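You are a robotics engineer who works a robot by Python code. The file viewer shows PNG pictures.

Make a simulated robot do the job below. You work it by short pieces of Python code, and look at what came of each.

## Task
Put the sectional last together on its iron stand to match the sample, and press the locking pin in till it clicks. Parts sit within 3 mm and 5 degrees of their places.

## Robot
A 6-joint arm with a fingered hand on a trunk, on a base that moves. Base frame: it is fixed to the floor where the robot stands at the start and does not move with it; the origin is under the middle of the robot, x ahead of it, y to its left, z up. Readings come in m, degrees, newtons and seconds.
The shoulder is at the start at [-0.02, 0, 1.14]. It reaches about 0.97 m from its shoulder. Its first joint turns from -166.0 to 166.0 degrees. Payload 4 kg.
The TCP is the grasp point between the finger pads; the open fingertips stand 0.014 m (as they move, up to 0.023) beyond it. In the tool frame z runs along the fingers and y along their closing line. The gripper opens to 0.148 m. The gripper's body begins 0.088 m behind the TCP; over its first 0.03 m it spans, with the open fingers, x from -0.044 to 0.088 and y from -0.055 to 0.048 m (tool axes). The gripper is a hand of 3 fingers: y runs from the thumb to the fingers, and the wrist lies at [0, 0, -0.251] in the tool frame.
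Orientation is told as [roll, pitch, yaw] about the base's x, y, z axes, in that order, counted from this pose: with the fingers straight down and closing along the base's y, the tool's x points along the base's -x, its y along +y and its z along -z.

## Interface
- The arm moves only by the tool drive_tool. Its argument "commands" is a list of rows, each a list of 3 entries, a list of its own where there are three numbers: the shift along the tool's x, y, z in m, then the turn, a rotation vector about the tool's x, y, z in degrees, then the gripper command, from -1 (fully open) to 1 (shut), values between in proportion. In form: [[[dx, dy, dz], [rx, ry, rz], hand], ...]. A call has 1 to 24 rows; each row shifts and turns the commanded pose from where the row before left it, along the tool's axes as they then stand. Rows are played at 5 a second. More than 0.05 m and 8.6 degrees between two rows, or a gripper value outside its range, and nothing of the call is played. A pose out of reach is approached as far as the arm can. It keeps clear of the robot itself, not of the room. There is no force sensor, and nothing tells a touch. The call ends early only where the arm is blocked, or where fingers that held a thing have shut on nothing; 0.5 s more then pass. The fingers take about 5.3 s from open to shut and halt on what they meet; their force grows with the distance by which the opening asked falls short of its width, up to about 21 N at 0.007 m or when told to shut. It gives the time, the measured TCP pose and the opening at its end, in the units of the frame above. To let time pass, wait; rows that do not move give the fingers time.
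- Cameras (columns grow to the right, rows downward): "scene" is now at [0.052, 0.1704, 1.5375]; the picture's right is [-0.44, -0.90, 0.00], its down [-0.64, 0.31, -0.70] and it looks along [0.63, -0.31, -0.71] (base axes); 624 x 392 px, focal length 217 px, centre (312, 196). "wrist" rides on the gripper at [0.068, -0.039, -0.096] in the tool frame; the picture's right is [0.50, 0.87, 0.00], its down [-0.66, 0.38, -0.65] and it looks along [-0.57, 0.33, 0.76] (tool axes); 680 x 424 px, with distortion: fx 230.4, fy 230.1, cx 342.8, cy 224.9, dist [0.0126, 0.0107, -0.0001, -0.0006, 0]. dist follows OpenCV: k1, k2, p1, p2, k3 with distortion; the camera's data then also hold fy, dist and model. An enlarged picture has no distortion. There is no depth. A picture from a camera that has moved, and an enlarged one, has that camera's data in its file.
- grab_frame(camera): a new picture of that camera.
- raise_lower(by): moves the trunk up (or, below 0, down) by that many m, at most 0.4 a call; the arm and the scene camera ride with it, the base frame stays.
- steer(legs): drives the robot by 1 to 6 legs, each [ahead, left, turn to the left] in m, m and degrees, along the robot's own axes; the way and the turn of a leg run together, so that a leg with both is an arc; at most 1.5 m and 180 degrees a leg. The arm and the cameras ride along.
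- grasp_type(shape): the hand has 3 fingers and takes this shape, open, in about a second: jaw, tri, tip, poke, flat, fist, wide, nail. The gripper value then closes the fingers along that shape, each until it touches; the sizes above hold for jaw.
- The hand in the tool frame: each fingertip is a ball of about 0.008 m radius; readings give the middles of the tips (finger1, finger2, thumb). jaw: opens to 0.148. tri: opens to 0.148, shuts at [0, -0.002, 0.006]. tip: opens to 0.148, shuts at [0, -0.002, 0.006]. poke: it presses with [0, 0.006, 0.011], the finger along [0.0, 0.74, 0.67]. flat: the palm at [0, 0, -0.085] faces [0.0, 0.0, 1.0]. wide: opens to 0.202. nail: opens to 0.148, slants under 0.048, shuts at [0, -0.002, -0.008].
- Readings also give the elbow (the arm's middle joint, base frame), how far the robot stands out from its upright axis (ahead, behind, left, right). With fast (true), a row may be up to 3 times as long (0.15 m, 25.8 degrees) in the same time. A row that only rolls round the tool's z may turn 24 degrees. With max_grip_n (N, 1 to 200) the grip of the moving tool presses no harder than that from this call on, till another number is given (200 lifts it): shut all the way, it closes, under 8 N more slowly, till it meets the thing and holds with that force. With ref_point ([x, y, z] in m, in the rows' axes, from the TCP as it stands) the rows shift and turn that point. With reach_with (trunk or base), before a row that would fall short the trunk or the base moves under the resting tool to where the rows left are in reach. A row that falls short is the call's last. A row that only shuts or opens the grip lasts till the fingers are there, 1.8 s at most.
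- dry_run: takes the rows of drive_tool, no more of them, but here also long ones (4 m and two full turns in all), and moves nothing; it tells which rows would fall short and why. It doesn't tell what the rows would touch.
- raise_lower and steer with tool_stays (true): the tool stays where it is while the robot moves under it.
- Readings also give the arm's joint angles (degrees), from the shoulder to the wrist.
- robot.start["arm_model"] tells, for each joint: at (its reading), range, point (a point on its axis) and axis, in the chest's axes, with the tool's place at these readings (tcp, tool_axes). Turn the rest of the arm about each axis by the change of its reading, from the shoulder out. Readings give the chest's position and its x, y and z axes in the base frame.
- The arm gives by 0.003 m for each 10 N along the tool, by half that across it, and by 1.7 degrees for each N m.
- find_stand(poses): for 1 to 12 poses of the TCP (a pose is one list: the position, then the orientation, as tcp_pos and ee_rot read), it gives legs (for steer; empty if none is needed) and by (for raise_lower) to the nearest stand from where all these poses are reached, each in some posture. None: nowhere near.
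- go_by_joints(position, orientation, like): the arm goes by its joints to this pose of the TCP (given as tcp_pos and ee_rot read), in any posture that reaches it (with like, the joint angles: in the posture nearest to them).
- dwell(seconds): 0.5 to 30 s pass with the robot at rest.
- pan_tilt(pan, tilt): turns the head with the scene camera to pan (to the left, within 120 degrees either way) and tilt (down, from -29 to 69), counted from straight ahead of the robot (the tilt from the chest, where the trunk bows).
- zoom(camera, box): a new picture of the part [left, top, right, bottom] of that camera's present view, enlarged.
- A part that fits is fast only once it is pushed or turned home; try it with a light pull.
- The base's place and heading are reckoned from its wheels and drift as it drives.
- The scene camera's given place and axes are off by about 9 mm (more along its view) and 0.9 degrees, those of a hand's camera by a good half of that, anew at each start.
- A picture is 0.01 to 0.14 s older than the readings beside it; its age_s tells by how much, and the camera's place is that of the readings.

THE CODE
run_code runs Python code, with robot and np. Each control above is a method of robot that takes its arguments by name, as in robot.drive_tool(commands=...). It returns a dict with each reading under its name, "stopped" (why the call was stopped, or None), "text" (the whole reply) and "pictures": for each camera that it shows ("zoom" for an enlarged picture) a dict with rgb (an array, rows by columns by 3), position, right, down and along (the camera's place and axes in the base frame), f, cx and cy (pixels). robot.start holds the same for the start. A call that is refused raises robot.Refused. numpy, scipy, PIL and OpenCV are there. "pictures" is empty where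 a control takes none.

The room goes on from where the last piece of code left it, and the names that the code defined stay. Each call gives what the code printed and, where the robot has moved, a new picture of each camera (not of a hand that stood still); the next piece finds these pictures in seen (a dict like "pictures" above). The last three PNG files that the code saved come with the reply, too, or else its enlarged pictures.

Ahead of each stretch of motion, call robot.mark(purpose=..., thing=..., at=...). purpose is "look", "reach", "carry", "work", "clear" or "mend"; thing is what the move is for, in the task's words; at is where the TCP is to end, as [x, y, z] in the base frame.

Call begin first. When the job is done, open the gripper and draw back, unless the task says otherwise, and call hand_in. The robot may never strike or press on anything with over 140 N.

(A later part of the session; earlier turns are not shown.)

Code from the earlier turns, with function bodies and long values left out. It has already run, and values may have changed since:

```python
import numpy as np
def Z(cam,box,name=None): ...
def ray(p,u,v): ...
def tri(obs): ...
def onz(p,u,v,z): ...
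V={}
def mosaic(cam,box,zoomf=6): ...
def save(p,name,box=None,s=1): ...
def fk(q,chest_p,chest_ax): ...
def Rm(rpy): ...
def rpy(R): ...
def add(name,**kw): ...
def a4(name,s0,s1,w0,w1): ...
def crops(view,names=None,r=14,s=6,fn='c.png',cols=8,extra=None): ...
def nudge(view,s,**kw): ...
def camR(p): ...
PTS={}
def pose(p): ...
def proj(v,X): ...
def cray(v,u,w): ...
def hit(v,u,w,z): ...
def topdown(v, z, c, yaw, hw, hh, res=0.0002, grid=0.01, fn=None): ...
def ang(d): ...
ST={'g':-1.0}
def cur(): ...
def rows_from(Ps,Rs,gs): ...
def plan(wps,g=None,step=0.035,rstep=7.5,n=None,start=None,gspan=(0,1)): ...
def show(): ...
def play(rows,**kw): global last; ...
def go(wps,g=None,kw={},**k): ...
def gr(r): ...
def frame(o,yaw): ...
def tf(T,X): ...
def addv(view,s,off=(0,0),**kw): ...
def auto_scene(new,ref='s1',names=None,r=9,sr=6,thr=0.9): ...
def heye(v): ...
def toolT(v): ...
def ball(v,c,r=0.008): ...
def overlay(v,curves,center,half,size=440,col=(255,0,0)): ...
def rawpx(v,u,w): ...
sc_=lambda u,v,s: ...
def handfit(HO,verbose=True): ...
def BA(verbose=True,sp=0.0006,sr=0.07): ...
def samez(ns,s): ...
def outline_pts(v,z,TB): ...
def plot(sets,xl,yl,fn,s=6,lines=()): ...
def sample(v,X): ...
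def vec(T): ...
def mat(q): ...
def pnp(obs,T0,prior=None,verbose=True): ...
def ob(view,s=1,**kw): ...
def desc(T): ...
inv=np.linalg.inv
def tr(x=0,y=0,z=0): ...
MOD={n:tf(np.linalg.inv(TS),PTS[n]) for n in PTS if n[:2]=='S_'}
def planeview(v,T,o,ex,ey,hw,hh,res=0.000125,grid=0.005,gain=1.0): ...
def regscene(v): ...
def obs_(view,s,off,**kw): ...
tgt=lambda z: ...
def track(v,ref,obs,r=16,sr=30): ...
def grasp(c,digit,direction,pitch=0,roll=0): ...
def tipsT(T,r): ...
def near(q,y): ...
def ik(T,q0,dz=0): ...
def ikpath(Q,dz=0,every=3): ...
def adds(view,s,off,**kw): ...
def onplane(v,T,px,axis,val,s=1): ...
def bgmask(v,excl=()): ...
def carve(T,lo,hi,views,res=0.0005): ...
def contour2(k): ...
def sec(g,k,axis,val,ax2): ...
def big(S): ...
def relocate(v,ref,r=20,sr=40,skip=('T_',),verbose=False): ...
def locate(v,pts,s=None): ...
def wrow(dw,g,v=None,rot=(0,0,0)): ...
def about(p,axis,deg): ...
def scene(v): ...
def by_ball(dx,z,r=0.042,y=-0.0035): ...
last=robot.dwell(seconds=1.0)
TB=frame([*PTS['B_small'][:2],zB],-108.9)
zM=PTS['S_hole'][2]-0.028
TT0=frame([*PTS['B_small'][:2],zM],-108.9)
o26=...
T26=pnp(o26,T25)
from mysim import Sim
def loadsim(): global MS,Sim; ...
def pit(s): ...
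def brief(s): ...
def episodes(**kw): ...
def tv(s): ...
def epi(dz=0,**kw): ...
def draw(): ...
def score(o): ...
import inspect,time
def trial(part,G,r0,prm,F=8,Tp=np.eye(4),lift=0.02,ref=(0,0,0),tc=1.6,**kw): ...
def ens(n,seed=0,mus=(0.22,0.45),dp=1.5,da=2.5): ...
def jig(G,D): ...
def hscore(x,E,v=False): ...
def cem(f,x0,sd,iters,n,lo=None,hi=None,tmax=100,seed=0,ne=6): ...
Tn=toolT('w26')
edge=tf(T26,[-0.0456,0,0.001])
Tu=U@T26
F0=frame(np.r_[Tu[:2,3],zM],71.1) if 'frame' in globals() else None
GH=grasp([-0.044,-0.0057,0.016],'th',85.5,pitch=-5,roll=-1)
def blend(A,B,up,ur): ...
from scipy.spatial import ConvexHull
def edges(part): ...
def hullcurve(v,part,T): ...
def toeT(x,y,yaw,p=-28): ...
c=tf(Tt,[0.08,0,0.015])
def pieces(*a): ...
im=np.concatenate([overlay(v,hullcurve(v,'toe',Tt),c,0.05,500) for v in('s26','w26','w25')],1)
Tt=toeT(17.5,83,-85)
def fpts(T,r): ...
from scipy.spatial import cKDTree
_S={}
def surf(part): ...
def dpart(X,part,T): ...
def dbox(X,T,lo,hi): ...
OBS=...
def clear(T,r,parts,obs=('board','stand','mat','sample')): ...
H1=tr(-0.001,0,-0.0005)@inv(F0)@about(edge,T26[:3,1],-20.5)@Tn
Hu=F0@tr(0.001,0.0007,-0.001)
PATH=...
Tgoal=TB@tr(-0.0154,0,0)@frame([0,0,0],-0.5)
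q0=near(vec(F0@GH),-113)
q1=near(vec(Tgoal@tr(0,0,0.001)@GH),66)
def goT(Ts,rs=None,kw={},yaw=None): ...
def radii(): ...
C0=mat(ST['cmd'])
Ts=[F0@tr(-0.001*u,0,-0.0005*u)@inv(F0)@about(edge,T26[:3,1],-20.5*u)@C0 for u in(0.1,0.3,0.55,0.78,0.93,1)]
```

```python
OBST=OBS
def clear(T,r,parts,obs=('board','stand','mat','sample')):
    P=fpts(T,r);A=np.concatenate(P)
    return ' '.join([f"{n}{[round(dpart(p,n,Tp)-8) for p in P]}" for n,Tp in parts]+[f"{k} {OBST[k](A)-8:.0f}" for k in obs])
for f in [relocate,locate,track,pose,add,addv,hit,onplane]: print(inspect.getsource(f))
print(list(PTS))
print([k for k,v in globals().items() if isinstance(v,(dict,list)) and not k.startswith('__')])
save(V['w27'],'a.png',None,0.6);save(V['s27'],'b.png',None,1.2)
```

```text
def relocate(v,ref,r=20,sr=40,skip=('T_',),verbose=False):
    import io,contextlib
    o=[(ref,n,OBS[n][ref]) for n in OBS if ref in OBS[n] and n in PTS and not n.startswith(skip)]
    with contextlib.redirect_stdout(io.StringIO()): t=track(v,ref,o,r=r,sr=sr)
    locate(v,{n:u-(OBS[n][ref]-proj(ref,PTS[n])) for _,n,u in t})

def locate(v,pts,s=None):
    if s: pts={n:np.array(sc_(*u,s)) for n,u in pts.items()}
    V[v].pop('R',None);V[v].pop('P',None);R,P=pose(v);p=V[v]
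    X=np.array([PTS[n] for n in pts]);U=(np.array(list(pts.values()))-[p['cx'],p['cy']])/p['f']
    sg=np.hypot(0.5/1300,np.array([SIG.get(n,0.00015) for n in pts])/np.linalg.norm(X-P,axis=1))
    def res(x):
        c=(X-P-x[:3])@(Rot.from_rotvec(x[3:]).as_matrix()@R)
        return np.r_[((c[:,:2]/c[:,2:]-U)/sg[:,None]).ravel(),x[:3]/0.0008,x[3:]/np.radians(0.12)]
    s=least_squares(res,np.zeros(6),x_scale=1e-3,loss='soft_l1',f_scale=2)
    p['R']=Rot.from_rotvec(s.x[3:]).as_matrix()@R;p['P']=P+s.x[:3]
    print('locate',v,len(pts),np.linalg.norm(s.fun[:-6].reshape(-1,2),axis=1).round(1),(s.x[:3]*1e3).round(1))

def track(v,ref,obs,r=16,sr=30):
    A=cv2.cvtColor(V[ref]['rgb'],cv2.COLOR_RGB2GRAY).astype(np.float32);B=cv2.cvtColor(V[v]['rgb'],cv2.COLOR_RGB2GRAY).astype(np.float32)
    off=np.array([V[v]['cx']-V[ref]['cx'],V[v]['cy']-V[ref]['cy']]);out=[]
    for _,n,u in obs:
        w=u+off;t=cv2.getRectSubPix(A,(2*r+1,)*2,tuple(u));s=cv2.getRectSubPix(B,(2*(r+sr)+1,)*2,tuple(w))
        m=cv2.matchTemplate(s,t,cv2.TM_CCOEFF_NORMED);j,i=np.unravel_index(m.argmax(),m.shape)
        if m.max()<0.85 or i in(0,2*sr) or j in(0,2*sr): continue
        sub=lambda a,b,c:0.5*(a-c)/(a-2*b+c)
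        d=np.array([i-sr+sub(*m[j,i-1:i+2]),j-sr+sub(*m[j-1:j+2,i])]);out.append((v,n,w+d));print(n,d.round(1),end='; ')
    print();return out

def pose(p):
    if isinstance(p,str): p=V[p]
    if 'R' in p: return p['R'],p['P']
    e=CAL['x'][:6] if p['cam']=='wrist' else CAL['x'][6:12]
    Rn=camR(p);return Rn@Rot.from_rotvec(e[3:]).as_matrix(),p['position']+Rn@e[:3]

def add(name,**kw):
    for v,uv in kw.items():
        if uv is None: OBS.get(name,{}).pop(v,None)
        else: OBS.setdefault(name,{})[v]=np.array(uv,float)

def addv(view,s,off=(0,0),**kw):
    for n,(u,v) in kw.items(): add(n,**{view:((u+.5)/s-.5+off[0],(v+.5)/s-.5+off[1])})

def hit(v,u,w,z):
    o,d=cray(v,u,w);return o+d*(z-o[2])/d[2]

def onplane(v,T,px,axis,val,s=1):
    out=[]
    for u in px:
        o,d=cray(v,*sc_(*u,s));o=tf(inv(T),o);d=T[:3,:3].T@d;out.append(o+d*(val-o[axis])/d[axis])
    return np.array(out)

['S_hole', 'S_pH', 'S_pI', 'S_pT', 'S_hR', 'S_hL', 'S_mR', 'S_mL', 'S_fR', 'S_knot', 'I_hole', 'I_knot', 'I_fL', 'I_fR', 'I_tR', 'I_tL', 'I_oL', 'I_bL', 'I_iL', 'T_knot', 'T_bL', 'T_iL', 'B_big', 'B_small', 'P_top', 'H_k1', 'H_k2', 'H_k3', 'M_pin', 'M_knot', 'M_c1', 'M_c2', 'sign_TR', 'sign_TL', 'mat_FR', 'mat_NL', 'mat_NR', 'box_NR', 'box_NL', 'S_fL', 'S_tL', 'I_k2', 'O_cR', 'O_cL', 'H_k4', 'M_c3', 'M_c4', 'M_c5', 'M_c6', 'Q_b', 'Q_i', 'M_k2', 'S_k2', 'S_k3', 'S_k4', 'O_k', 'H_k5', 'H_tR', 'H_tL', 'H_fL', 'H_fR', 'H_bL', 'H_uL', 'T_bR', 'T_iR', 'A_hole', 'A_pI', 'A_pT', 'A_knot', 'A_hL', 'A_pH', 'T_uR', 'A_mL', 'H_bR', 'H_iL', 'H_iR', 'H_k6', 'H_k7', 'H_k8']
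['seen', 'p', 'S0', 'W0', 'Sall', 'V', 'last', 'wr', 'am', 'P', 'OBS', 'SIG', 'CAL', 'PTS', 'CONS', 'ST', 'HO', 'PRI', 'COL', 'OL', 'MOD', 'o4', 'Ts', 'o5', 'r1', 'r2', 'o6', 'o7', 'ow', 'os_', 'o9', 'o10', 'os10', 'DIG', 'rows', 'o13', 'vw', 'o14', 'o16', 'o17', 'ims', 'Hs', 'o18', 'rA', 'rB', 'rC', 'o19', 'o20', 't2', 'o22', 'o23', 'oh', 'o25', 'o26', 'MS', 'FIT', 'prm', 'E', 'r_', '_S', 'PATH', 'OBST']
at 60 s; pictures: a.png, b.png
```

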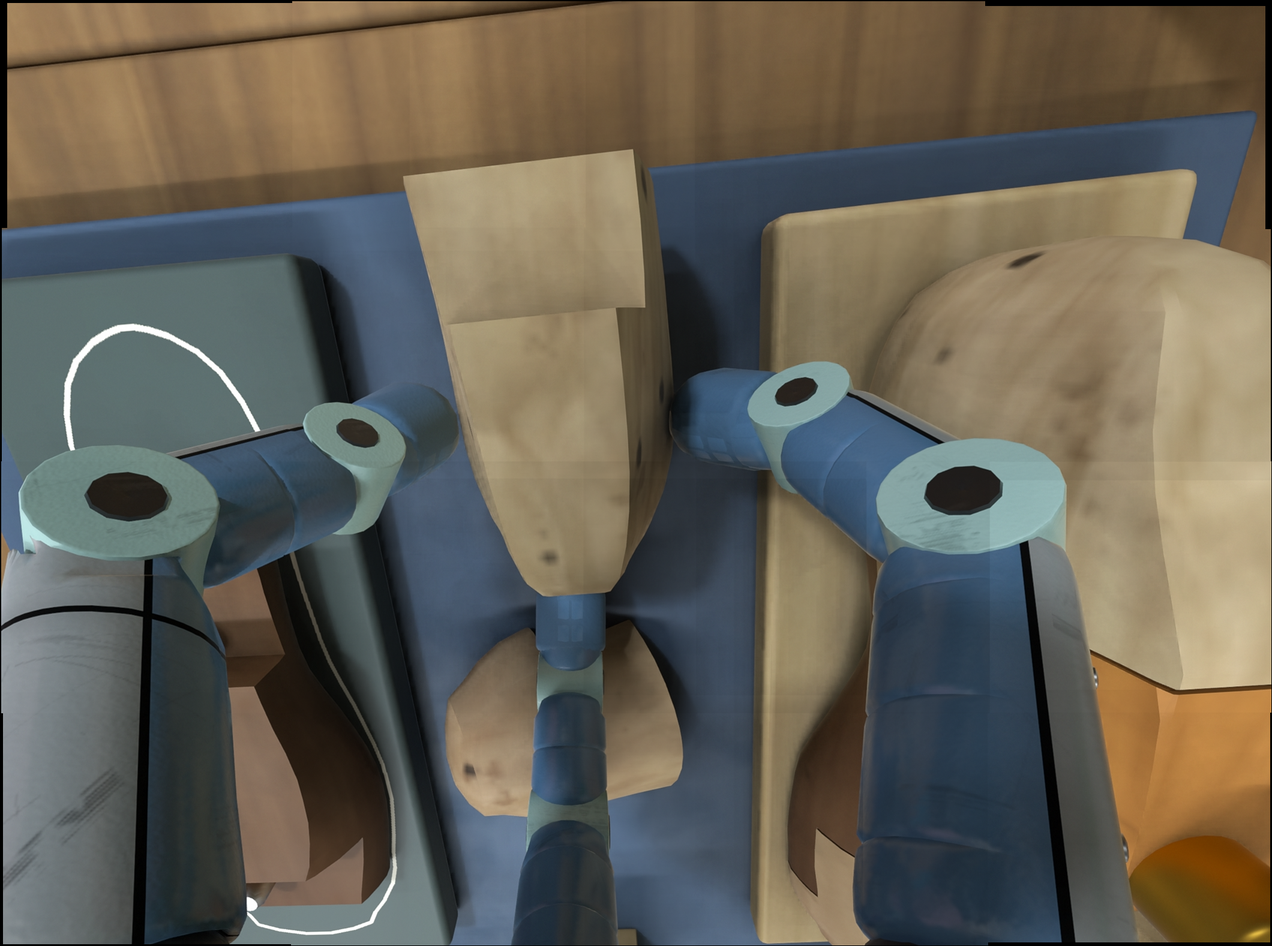

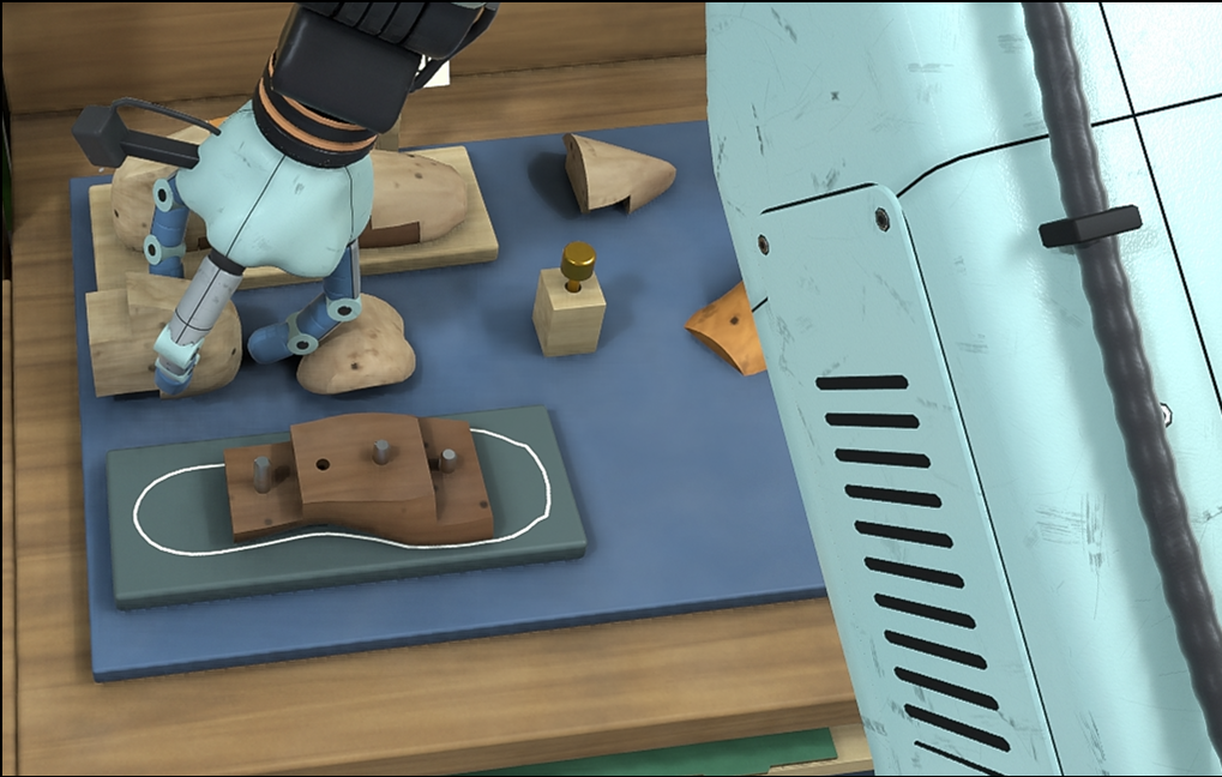

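```python
OBS={}
import io,contextlib
STATIC={'s1':['I_hole','I_knot','I_fL','I_fR','I_tR','P_top','mat_FR','mat_NL','mat_NR','box_NR','box_NL','O_cR','O_cL','O_k','Q_b','Q_i'],'s26':['A_hole','A_pI','A_pT','A_pH','A_knot','A_hL','A_mL']}
def reloc(v):
    pts={}
    for ref,names in STATIC.items():
        h,w=V[ref]['rgb'].shape[:2]
        o=[(ref,n,proj(ref,PTS[n])) for n in names];o=[x for x in o if 10<x[2][0]<w-10 and 10<x[2][1]<h-10]
        with contextlib.redirect_stdout(io.StringIO()): t=track(v,ref,o,r=9,sr=14)
        pts.update({n:u for _,n,u in t})
    print(list(pts));locate(v,pts)
def scene(v):
    V[v]=mosaic('scene',[275,172,445,280]);reloc(v)
reloc('s27')
print([(v,n,(u*0.6).round()) for v,n,u in o26])
o27=track('w27','w26',[o for o in o26 if o[0]=='w26'],r=14,sr=50)
T27=pnp(o27,Tu,prior=(0.004,3));print(desc(inv(F0)@T27),tf(inv(F0)@T27,[-0.0456,0,0.001])*1e3)
c=tf(T27,[-0.05,0,0.03]);im=np.concatenate([overlay(v,hullcurve(v,'heel',T27),c,0.06,600) for v in('s27','w27')],1);save(im,'a.png')
```

```text
['I_knot', 'I_fL', 'I_fR', 'P_top', 'mat_NL', 'box_NR', 'box_NL', 'O_cR', 'O_cL', 'O_k', 'Q_b', 'Q_i', 'A_hole', 'A_pI', 'A_pT', 'A_pH', 'A_knot', 'A_hL', 'A_mL']
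locate s27 19 [0.4 0.  1.  0.6 0.7 0.3 0.3 0.8 0.6 0.9 0.3 1.  0.5 0.4 0.4 0.6 0.3 0.6 0.6] [-0.3  0.6  0.2]
[('w26', 'H_fL', array([404., 197.])), ('w26', 'H_fR', array([634., 170.])), ('w26', 'H_iL', array([448., 347.])), ('w26', 'H_iR', array([646., 327.])), ('w26', 'H_tR', array([617., 338.])), ('w26', 'H_k5', array([553., 568.])), ('s26', 'H_k5', array([ 85., 149.])), ('s26', 'H_k3', array([108., 170.])), ('s26', 'H_k4', array([105., 153.])), ('s26', 'H_fR', array([ 30., 156.])), ('s26', 'H_bL', array([ 46., 205.])), ('s26', 'H_uL', array([ 76., 196.]))]
H_fL [ -1.9 -35.3]; H_fR [ -1.2 -35.1]; H_iR [ -0.6 -33.3]; H_k5 [ -3.7 -19.2]; 
pnp res [1.5 1.2 2.2 1. ]
(array([-0.1 , -1.15,  0.42]), array([-1.9 , -1.65,  0.31])) [-45.7101  -1.3644   0.1096]
at 60 s; pictures: a.png
```

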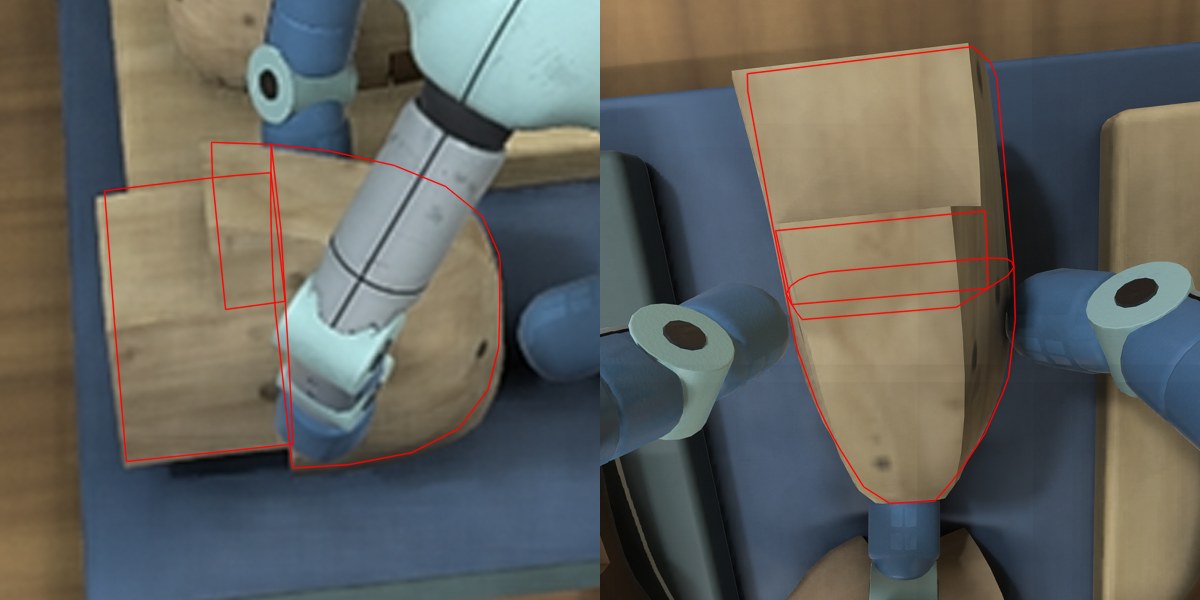

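```python
F1=F0@tr(0.0008,0.0004,0)
H1=inv(F1)@mat(ST['cmd'])
sched=[(0,0.03,0.001),(0,0.12,0.002),(0.08,0.26,0.003),(0.22,0.45,0.003),(0.42,0.68,0.003),(0.68,0.87,0.003),(0.9,0.97,0.003),(1,1,0)]
Ts=[F1@blend(tr(0,0,z)@H1,GH,a,b) for a,b,z in sched]
for T,r in zip(Ts,[.036,.0385,.041,.0435,.045,.045,.045,.045]): print(clear(T,r,[('heel',F1@tr(0,0,-0.001)),('toe',Tt)]))
robot.mark(purpose='reach',thing='heel',at=[float(x) for x in Ts[-1][:3,3]])
goT(Ts,[0.047]*8)
print(radii())
V['w28']=mosaic('wrist',[100,0,640,400],4);scene('s28');save(V['w28'],'a.png',None,0.6);save(V['s28'],'b.png',None,1.2)
print(desc(inv(F1)@toolT('w28')),desc(GH))
```

```text
heel[0, 10, 3] toe[61, 2, 62] board 16 stand 23 mat 5 sample 12
heel[1, 12, 6] toe[64, 1, 62] board 16 stand 21 mat 6 sample 14
heel[2, 13, 9] toe[70, 3, 63] board 16 stand 18 mat 7 sample 13
heel[3, 12, 11] toe[78, 5, 65] board 14 stand 14 mat 7 sample 13
heel[2, 9, 12] toe[87, 11, 65] board 13 stand 11 mat 7 sample 15
heel[2, 5, 10] toe[96, 20, 67] board 11 stand 10 mat 7 sample 23
heel[2, 2, 8] toe[104, 27, 71] board 12 stand 10 mat 6 sample 25
heel[4, 1, 7] toe[107, 30, 73] board 13 stand 10 mat 5 sample 24
{'stopped': None, 'clock': 62.2, 'tcp_pos': [0.7678, 0.1098, 0.8946], 'ee_rot': [0.8, 5.1, -113.0], 'opening': 0.0782, 'fingertips': [[0.0404, 0.0231, 0.0059], [-0.0408, 0.0237, 0.0061], [0.0, -0.0462, 0.0041]], 'joint angles': [1.2, 39.7, 0.0, 90.3, 7.0, 40.9, 16.9], 'chest position': [0.1661, 0.0998, 1.1431]}
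(array([46.5, 47.2, 46.2]), array([5.9, 6.1, 4.1]))
['mat_NL', 'box_NL', 'O_cR', 'O_cL', 'O_k', 'A_hole', 'A_pI', 'A_pT', 'A_pH', 'A_knot', 'A_hL', 'A_mL']
locate s28 12 [0.8 0.4 1.1 0.6 0.9 0.4 0.2 0.2 0.6 0.2 0.3 0.6] [-0.2  0.2  0.1]
(array([-43.64,  -7.93,  23.83]), array([179.17,  -5.15,  -4.05])) (array([-44.52,  -5.6 ,  21.98]), array([179.39,  -5.06,  -4.43]))
at 62 s; pictures: scene, wrist, a.png, b.png
```

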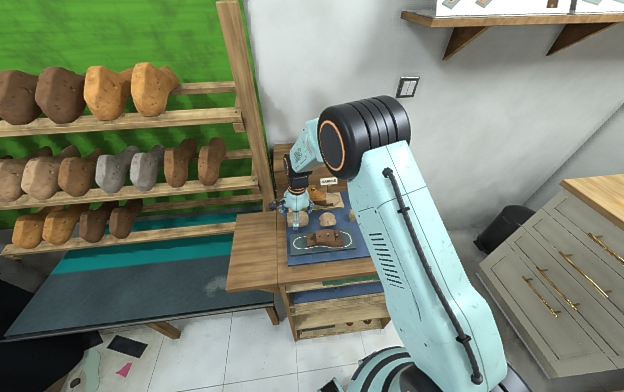

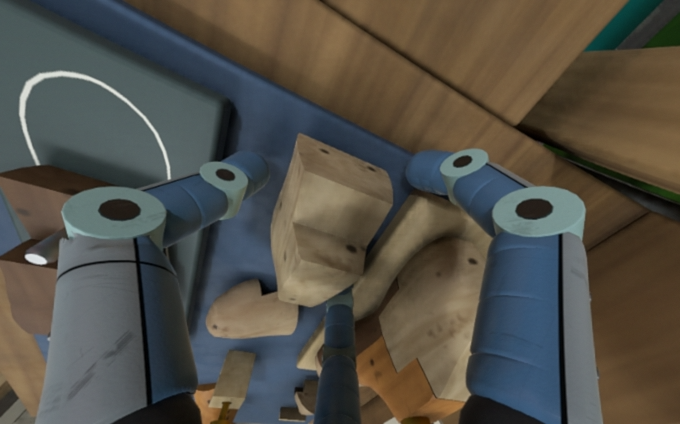

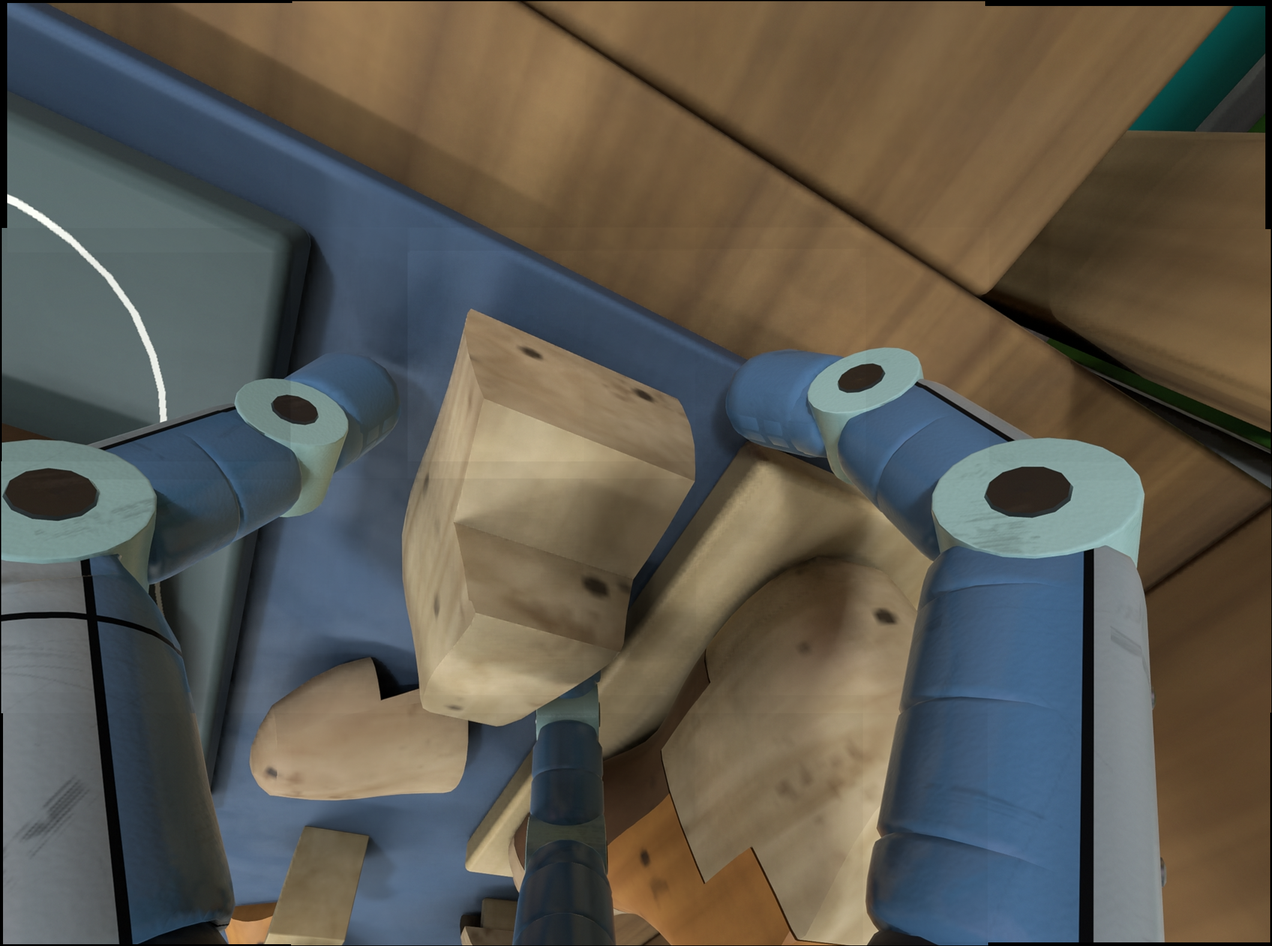

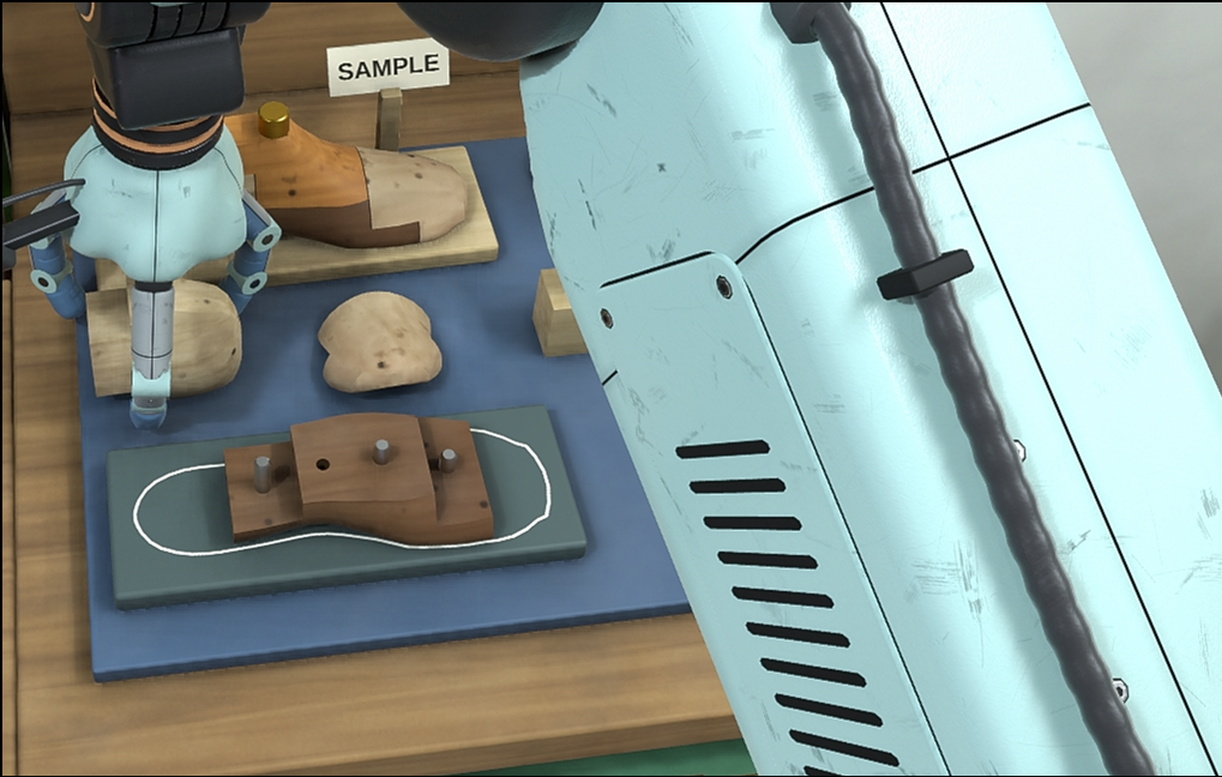

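```python
for n in ['H_fL','H_fR','H_iL','H_iR','H_tL','H_tR','H_k5','H_bL','H_k1','H_k2','H_k6','H_k7','H_k8','H_k3','H_k4']: print(n,(MOD[n]*1e3).round(1),(proj('w28',tf(F1@tr(0,0,-0.001),MOD[n]))*0.6).round(),(proj('s28',tf(F1@tr(0,0,-0.001),MOD[n]))).round())
save(V['w28'],'a.png',(640,480,1240,1240),1.6);save(V['s28'],'b.png',(40,200,240,370),5)
```

```text
H_fL [-12.6  19.3  51.5] [485. 384.] [ 72. 287.]
H_fR [-12.6 -14.8  50.9] [692. 468.] [ 70. 245.]
H_iL [-34.   16.6  51.6] [455. 509.] [108. 280.]
H_iR [-33.4 -15.5  52.4] [633. 569.] [103. 239.]
H_tL [-34.   11.8  69.4] [474. 594.] [105. 254.]
H_tR [-33.7 -10.6  69.5] [619. 636.] [102. 226.]
H_k5 [-73.5   3.4  55.8] [453. 694.] [171. 252.]
H_bL [-12.9  25.2  14.7] [470. 298.] [ 79. 332.]
H_k1 [-49.7  14.4  54.2] [437. 591.] [133. 271.]
H_k2 [-42.5  22.3  30.7] [426. 471.] [124. 307.]
H_k6 [-13.  13.  24.] [529. 341.] [ 76. 307.]
H_k7 [-12.7 -10.8  21. ] [640. 385.] [ 74. 280.]
H_k8 [-33.9  -7.8  56.4] [594. 573.] [104. 244.]
H_k3 [-85.5  11.5  23.2] [423. 606.] [193. 293.]
H_k4 [-89.    0.9  37.6] [453. 671.] [196. 265.]
at 62 s; pictures: a.png, b.png
```

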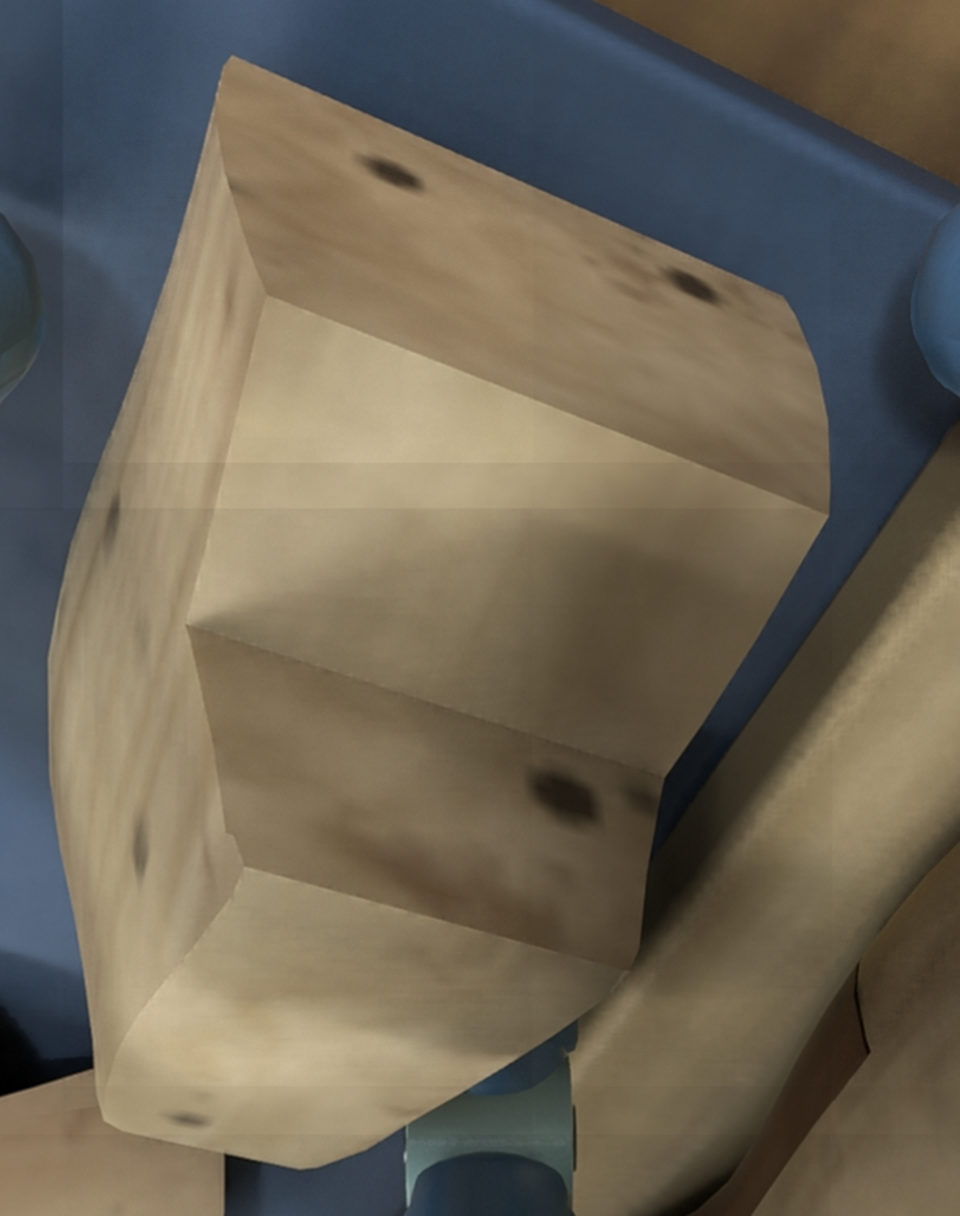

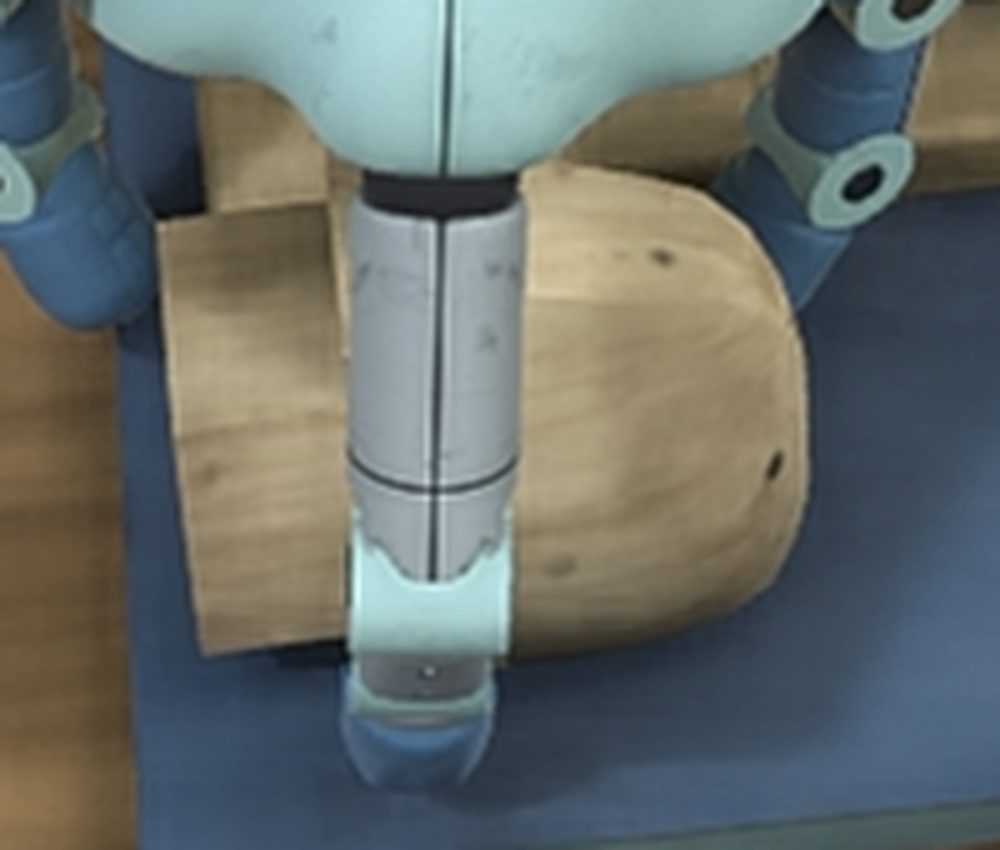

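```python
o28=obs_('w28',1.6,(640,480),H_fL=(266,295),H_fR=(828,515),H_iL=(188,625),H_iR=(665,778),H_tL=(245,866),H_tR=(630,970),H_k5=(186,1119),H_bL=(231,55),H_k6=(391,173),H_k7=(692,286),H_k8=(564,797),H_k1=(140,850),H_k2=(112,520))
T28=pnp(o28,F1);Gr=inv(T28)@toolT('w28');print('tool in heel(MOD)',desc(Gr),'want',desc(tr(0.0005,0.0008,0.001)@GH));print(desc(inv(F1)@T28))
print((tipsT(Gr,0.035)*1e3).round(1))
```

```text
pnp res [1.  0.6 0.9 4.2 3.6 0.8 0.6 0.8 1.5 1.5 0.5 2.6 0.3]
tool in heel(MOD) (array([-42.62,  -7.16,  22.58]), array([179.49,  -5.17,  -4.3 ])) want (array([-44.02,  -4.8 ,  22.98]), array([179.39,  -5.06,  -4.43]))
(array([-1.07, -0.74,  1.17]), array([-0.32,  0.05,  0.22]))
[[-13.3 -27.   19.5]
 [-73.5 -22.4  14. ]
 [-39.4  27.6  16.3]]
at 62 s; pictures: none, as the robot has not moved
```

```python
C0=mat(ST['cmd']);C1=C0.copy();C1[:3,3]+=F1[:3,:3]@[-0.0013,0.0018,0]
robot.mark(purpose='reach',thing='heel',at=[float(x) for x in C1[:3,3]])
goT([C1,C1,C1],[0.008]*3,kw=dict(max_grip_n=12))
r,z=radii();print(r,z)
V['w29']=mosaic('wrist',[100,0,640,400],4)
o29=track('w29','w28',o28,r=14,sr=60)
if len(o29)>=5:
    T29=pnp(o29,T28);Gr=inv(T29)@toolT('w29');print(desc(Gr),desc(inv(F1)@T29),(tf(Gr,last['fingertips'])*1e3).round(1))
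save(V['w29'],'a.png',None,0.6)
```

```text
{'stopped': None, 'clock': 63.3, 'tcp_pos': [0.7669, 0.1089, 0.8979], 'ee_rot': [0.8, 5.1, -113.1], 'opening': 0.0619, 'fingertips': [[0.032, 0.0191, 0.0062], [-0.036, 0.0211, 0.0061], [-0.0002, -0.0385, 0.0058]], 'joint angles': [1.3, 39.4, 0.0, 90.9, 7.1, 40.6, 16.8], 'chest position': [0.166, 0.0997, 1.1431]}
[37.3 41.7 38.5] [6.2 6.1 5.8]
H_fL [22.6 -5.5]; H_fR [19.9 -3.4]; H_iL [19.4 -4.3]; H_iR [17.7 -4.5]; H_tL [22.5 -4.7]; H_tR [27.2 44.2]; H_k5 [14.5 -3.3]; H_bL [17.1 -4.4]; H_k6 [18.1 -4.1]; H_k7 [16.1 -3. ]; H_k8 [18.1 -3.9]; H_k1 [17.4 -3.9]; H_k2 [15.1 -2.3]; 
pnp res [ 1.6  1.4  1.3  5.9  2.9 33.   1.   1.1  1.8  1.   1.9  1.8  1.5]
(array([-43.82,  -5.71,  22.42]), array([179.43,  -5.13,  -4.12])) (array([-2.04,  0.43,  0.09]), array([-0.26,  0.02, -0.12])) [[-12.9 -27.2  19.3]
 [-80.6 -24.3  13.3]
 [-40.7  32.6  16.2]]
at 63 s; pictures: scene, wrist, a.png
```

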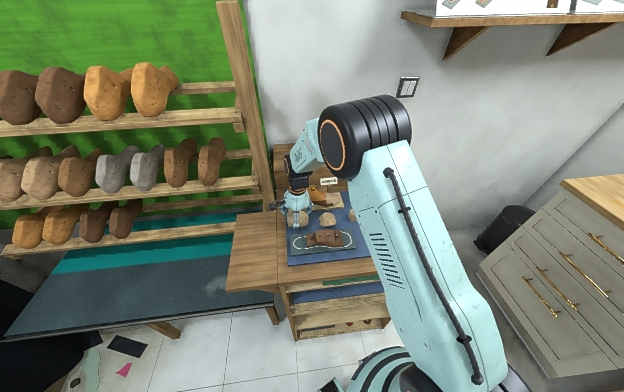

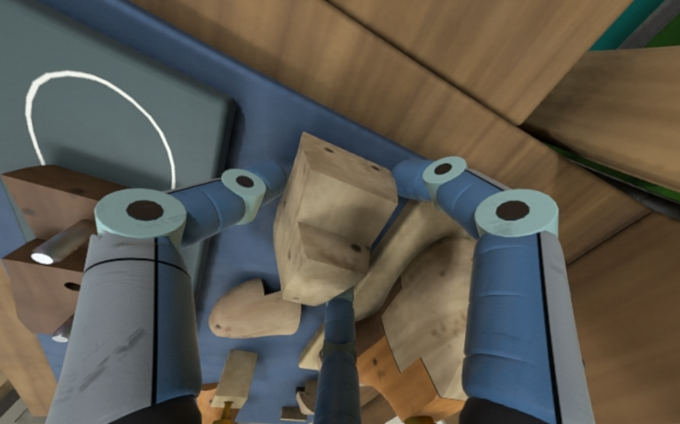

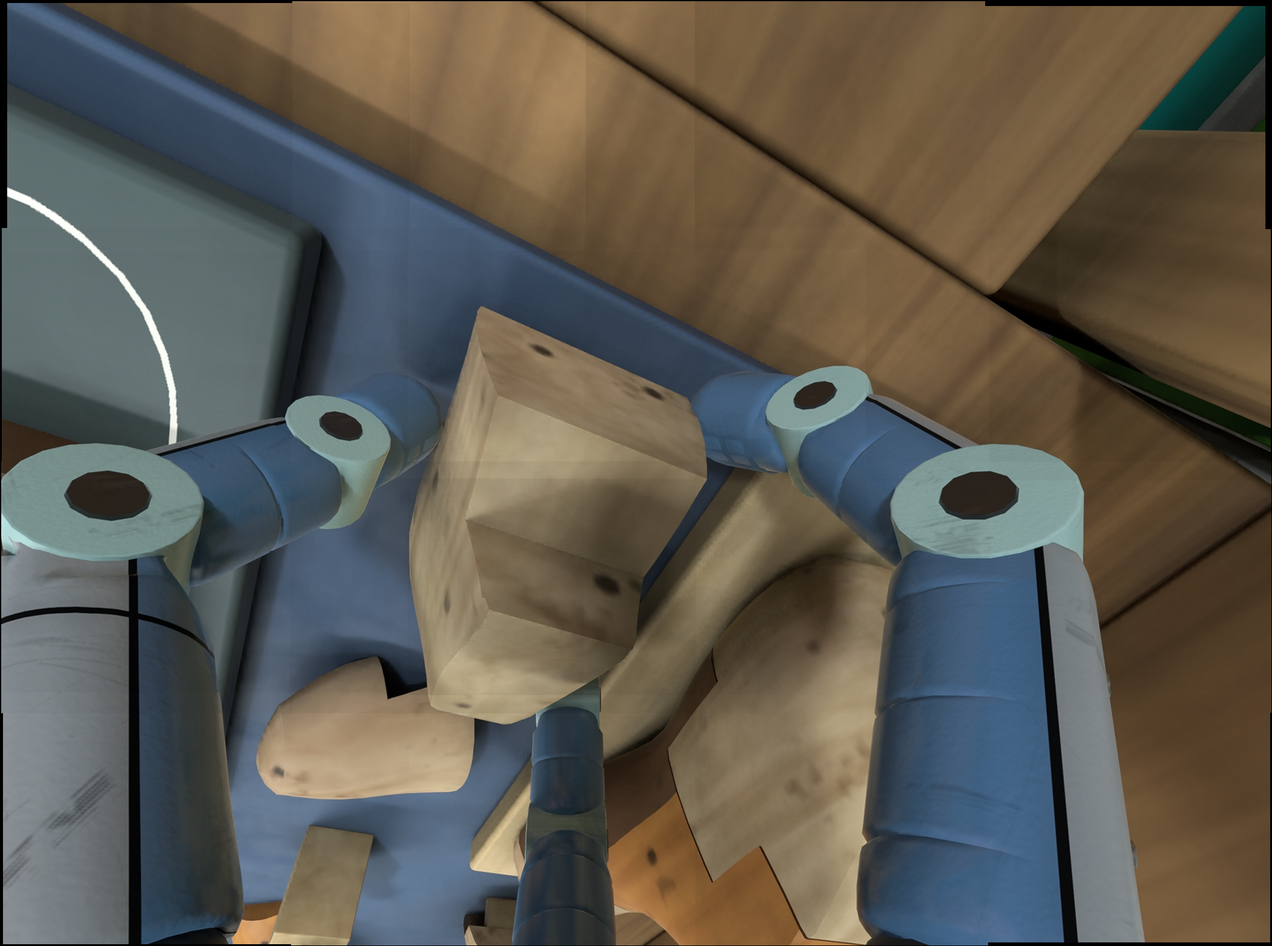

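```python
last=robot.dwell(seconds=0.6);show();print(radii())
V['w29']=mosaic('wrist',[100,0,640,400],4)
good=('H_fL','H_fR','H_k5','H_bL','H_k6','H_k7','H_k8','H_k1','H_k2','H_iL','H_tL')
o28g=[o for o in o28 if o[1] in good]
o29=track('w29','w28',o28g,r=14,sr=60)
if len(o29)>=5:
    T29=pnp(o29,T28);Gr=inv(T29)@toolT('w29');print(desc(Gr),desc(inv(F1)@T29),(tf(Gr,last['fingertips'])*1e3).round(1))
save(V['w29'],'a.png',None,0.6)
```

```text
{'stopped': None, 'clock': 63.9, 'tcp_pos': [0.7669, 0.1088, 0.8981], 'ee_rot': [0.8, 5.1, -113.2], 'opening': 0.0563, 'fingertips': [[0.0243, 0.0181, 0.0042], [-0.0275, 0.0192, 0.0047], [0.0007, -0.0367, 0.0059]], 'joint angles': [1.3, 39.4, 0.0, 90.8, 7.0, 40.7, 16.9], 'chest position': [0.166, 0.0996, 1.1431]}
(array([30.3, 33.5, 36.7]), array([4.2, 4.7, 5.9]))
H_fL [  2.2 -21. ]; H_fR [  8.9 -22.4]; H_iL [  5.6 -15. ]; H_tL [  7.3 -16.7]; H_k5 [ 11.1 -10.1]; H_bL [  1.1 -16.7]; H_k6 [  3.6 -17.9]; H_k7 [  6.9 -19. ]; H_k8 [  9.7 -16.8]; H_k1 [  8.1 -12.9]; H_k2 [58.  -3.9]; 
pnp res [ 0.5  1.3  1.3  3.8  2.   1.2  1.2  0.6  1.3  1.7 48.7]
(array([-45.  ,  -6.81,  22.54]), array([179.73,  -4.98,  -5.58])) (array([-1.12,  2.56,  0.13]), array([-0.56, -0.03,  1.34])) [[-22.3 -27.2  20.5]
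 [-73.7 -23.3  15.6]
 [-40.2  29.6  16.6]]
at 64 s; pictures: scene, wrist, a.png
```

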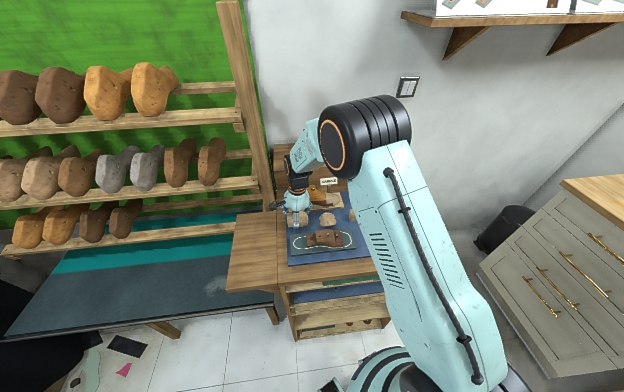

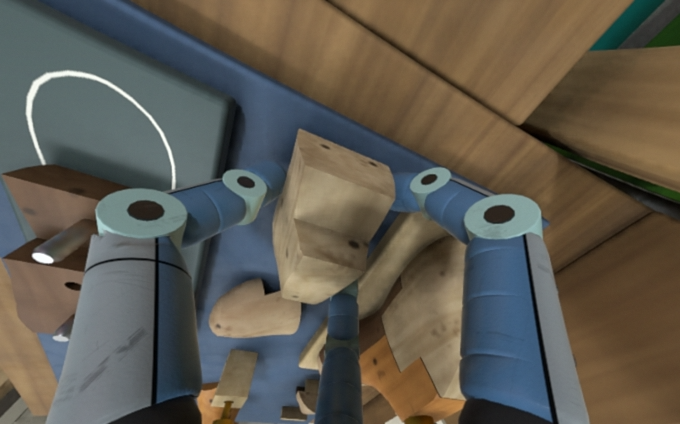

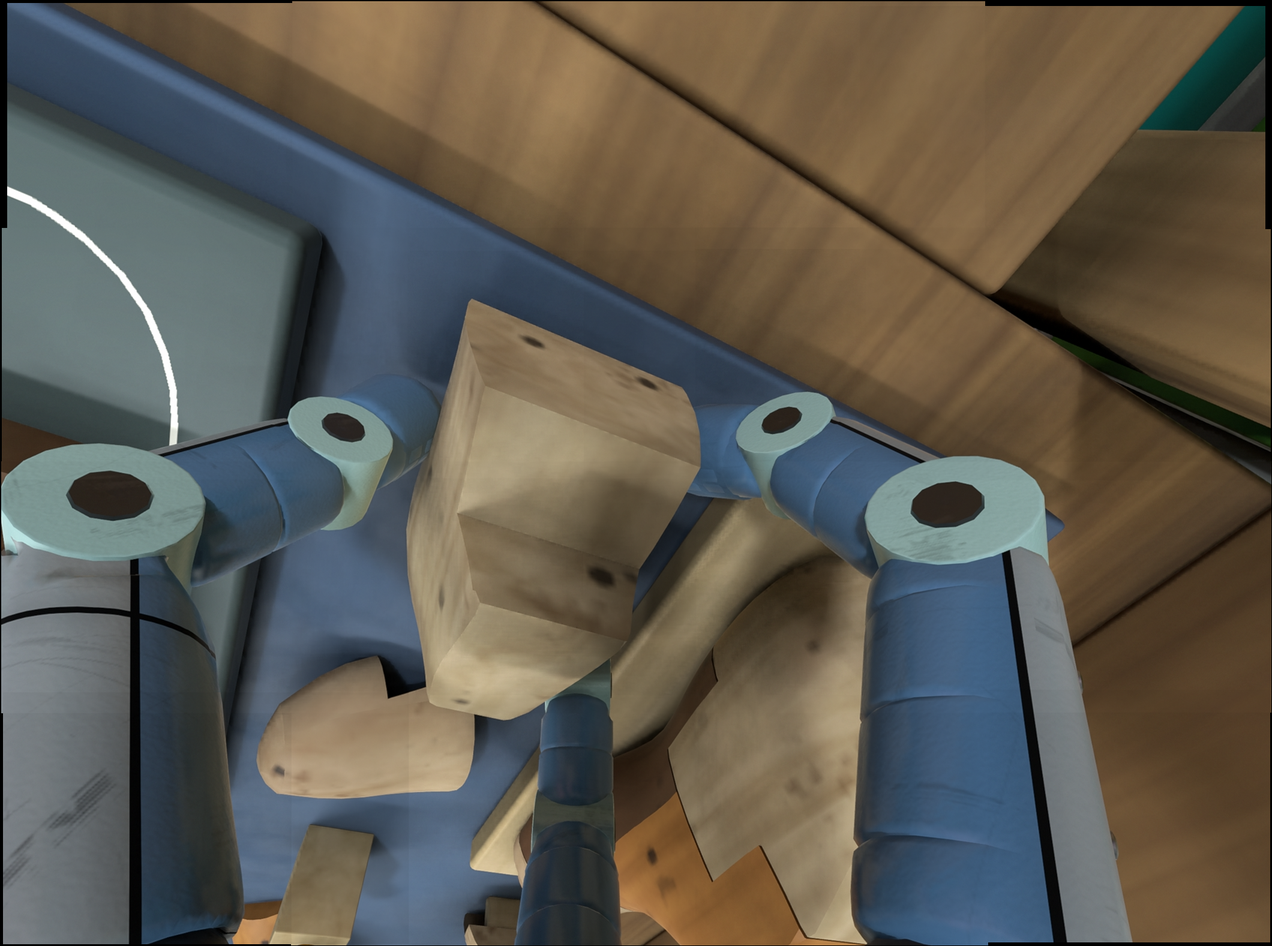

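```python
C0=mat(ST['cmd'])
robot.mark(purpose='carry',thing='heel',at=[float(x) for x in (Tgoal@Gr)[:3,3]])
goT([tr(0,0,z)@C0 for z in(0.002,0.007,0.012,0.015)])
print(radii())
V['w30']=mosaic('wrist',[100,0,640,400],4)
o28g=[o for o in o28g if o[1] not in('H_k2','H_tL')]
o30=track('w30','w28',o28g,r=14,sr=60)
if len(o30)>=5:
    T30=pnp(o30,tr(0,0,0.015)@T29);Gr=inv(T30)@toolT('w30');print(desc(Gr),desc(inv(F1)@T30),(tf(Gr,last['fingertips'])*1e3).round(1))
save(V['w30'],'a.png',None,0.6)
```

```text
{'stopped': None, 'clock': 65.0, 'tcp_pos': [0.767, 0.1088, 0.9109], 'ee_rot': [0.8, 5.1, -113.1], 'opening': 0.0558, 'fingertips': [[0.0249, 0.0147, 0.0053], [-0.028, 0.0173, 0.005], [0.0001, -0.0382, 0.0054]], 'joint angles': [1.3, 38.0, 0.0, 90.8, 6.9, 42.1, 17.1], 'chest position': [0.1661, 0.0997, 1.1431]}
(array([28.9, 32.9, 38.2]), array([5.3, 5. , 5.4]))
H_fL [-20.2 -39.8]; H_fR [-11.2 -36.9]; H_iL [-15.3 -31.3]; H_k5 [ -8.7 -23. ]; H_bL [-14.  -29.9]; H_k6 [-14.1 -31.9]; H_k7 [ -9.4 -29.7]; H_k8 [-11.4 -30.8]; H_k1 [-12.4 -29. ]; 
pnp res [0.5 1.  0.2 0.9 0.3 0.8 0.4 0.6 1.5]
(array([-45.17,  -9.17,  23.43]), array([179.93,  -5.03,  -5.1 ])) (array([-0.2 ,  5.08, 14.7 ]), array([-0.77, -0.13,  0.8 ])) [[-21.3 -26.1  20.4]
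 [-74.1 -24.   16. ]
 [-41.2  28.8  18. ]]
at 65 s; pictures: scene, wrist, a.png
```

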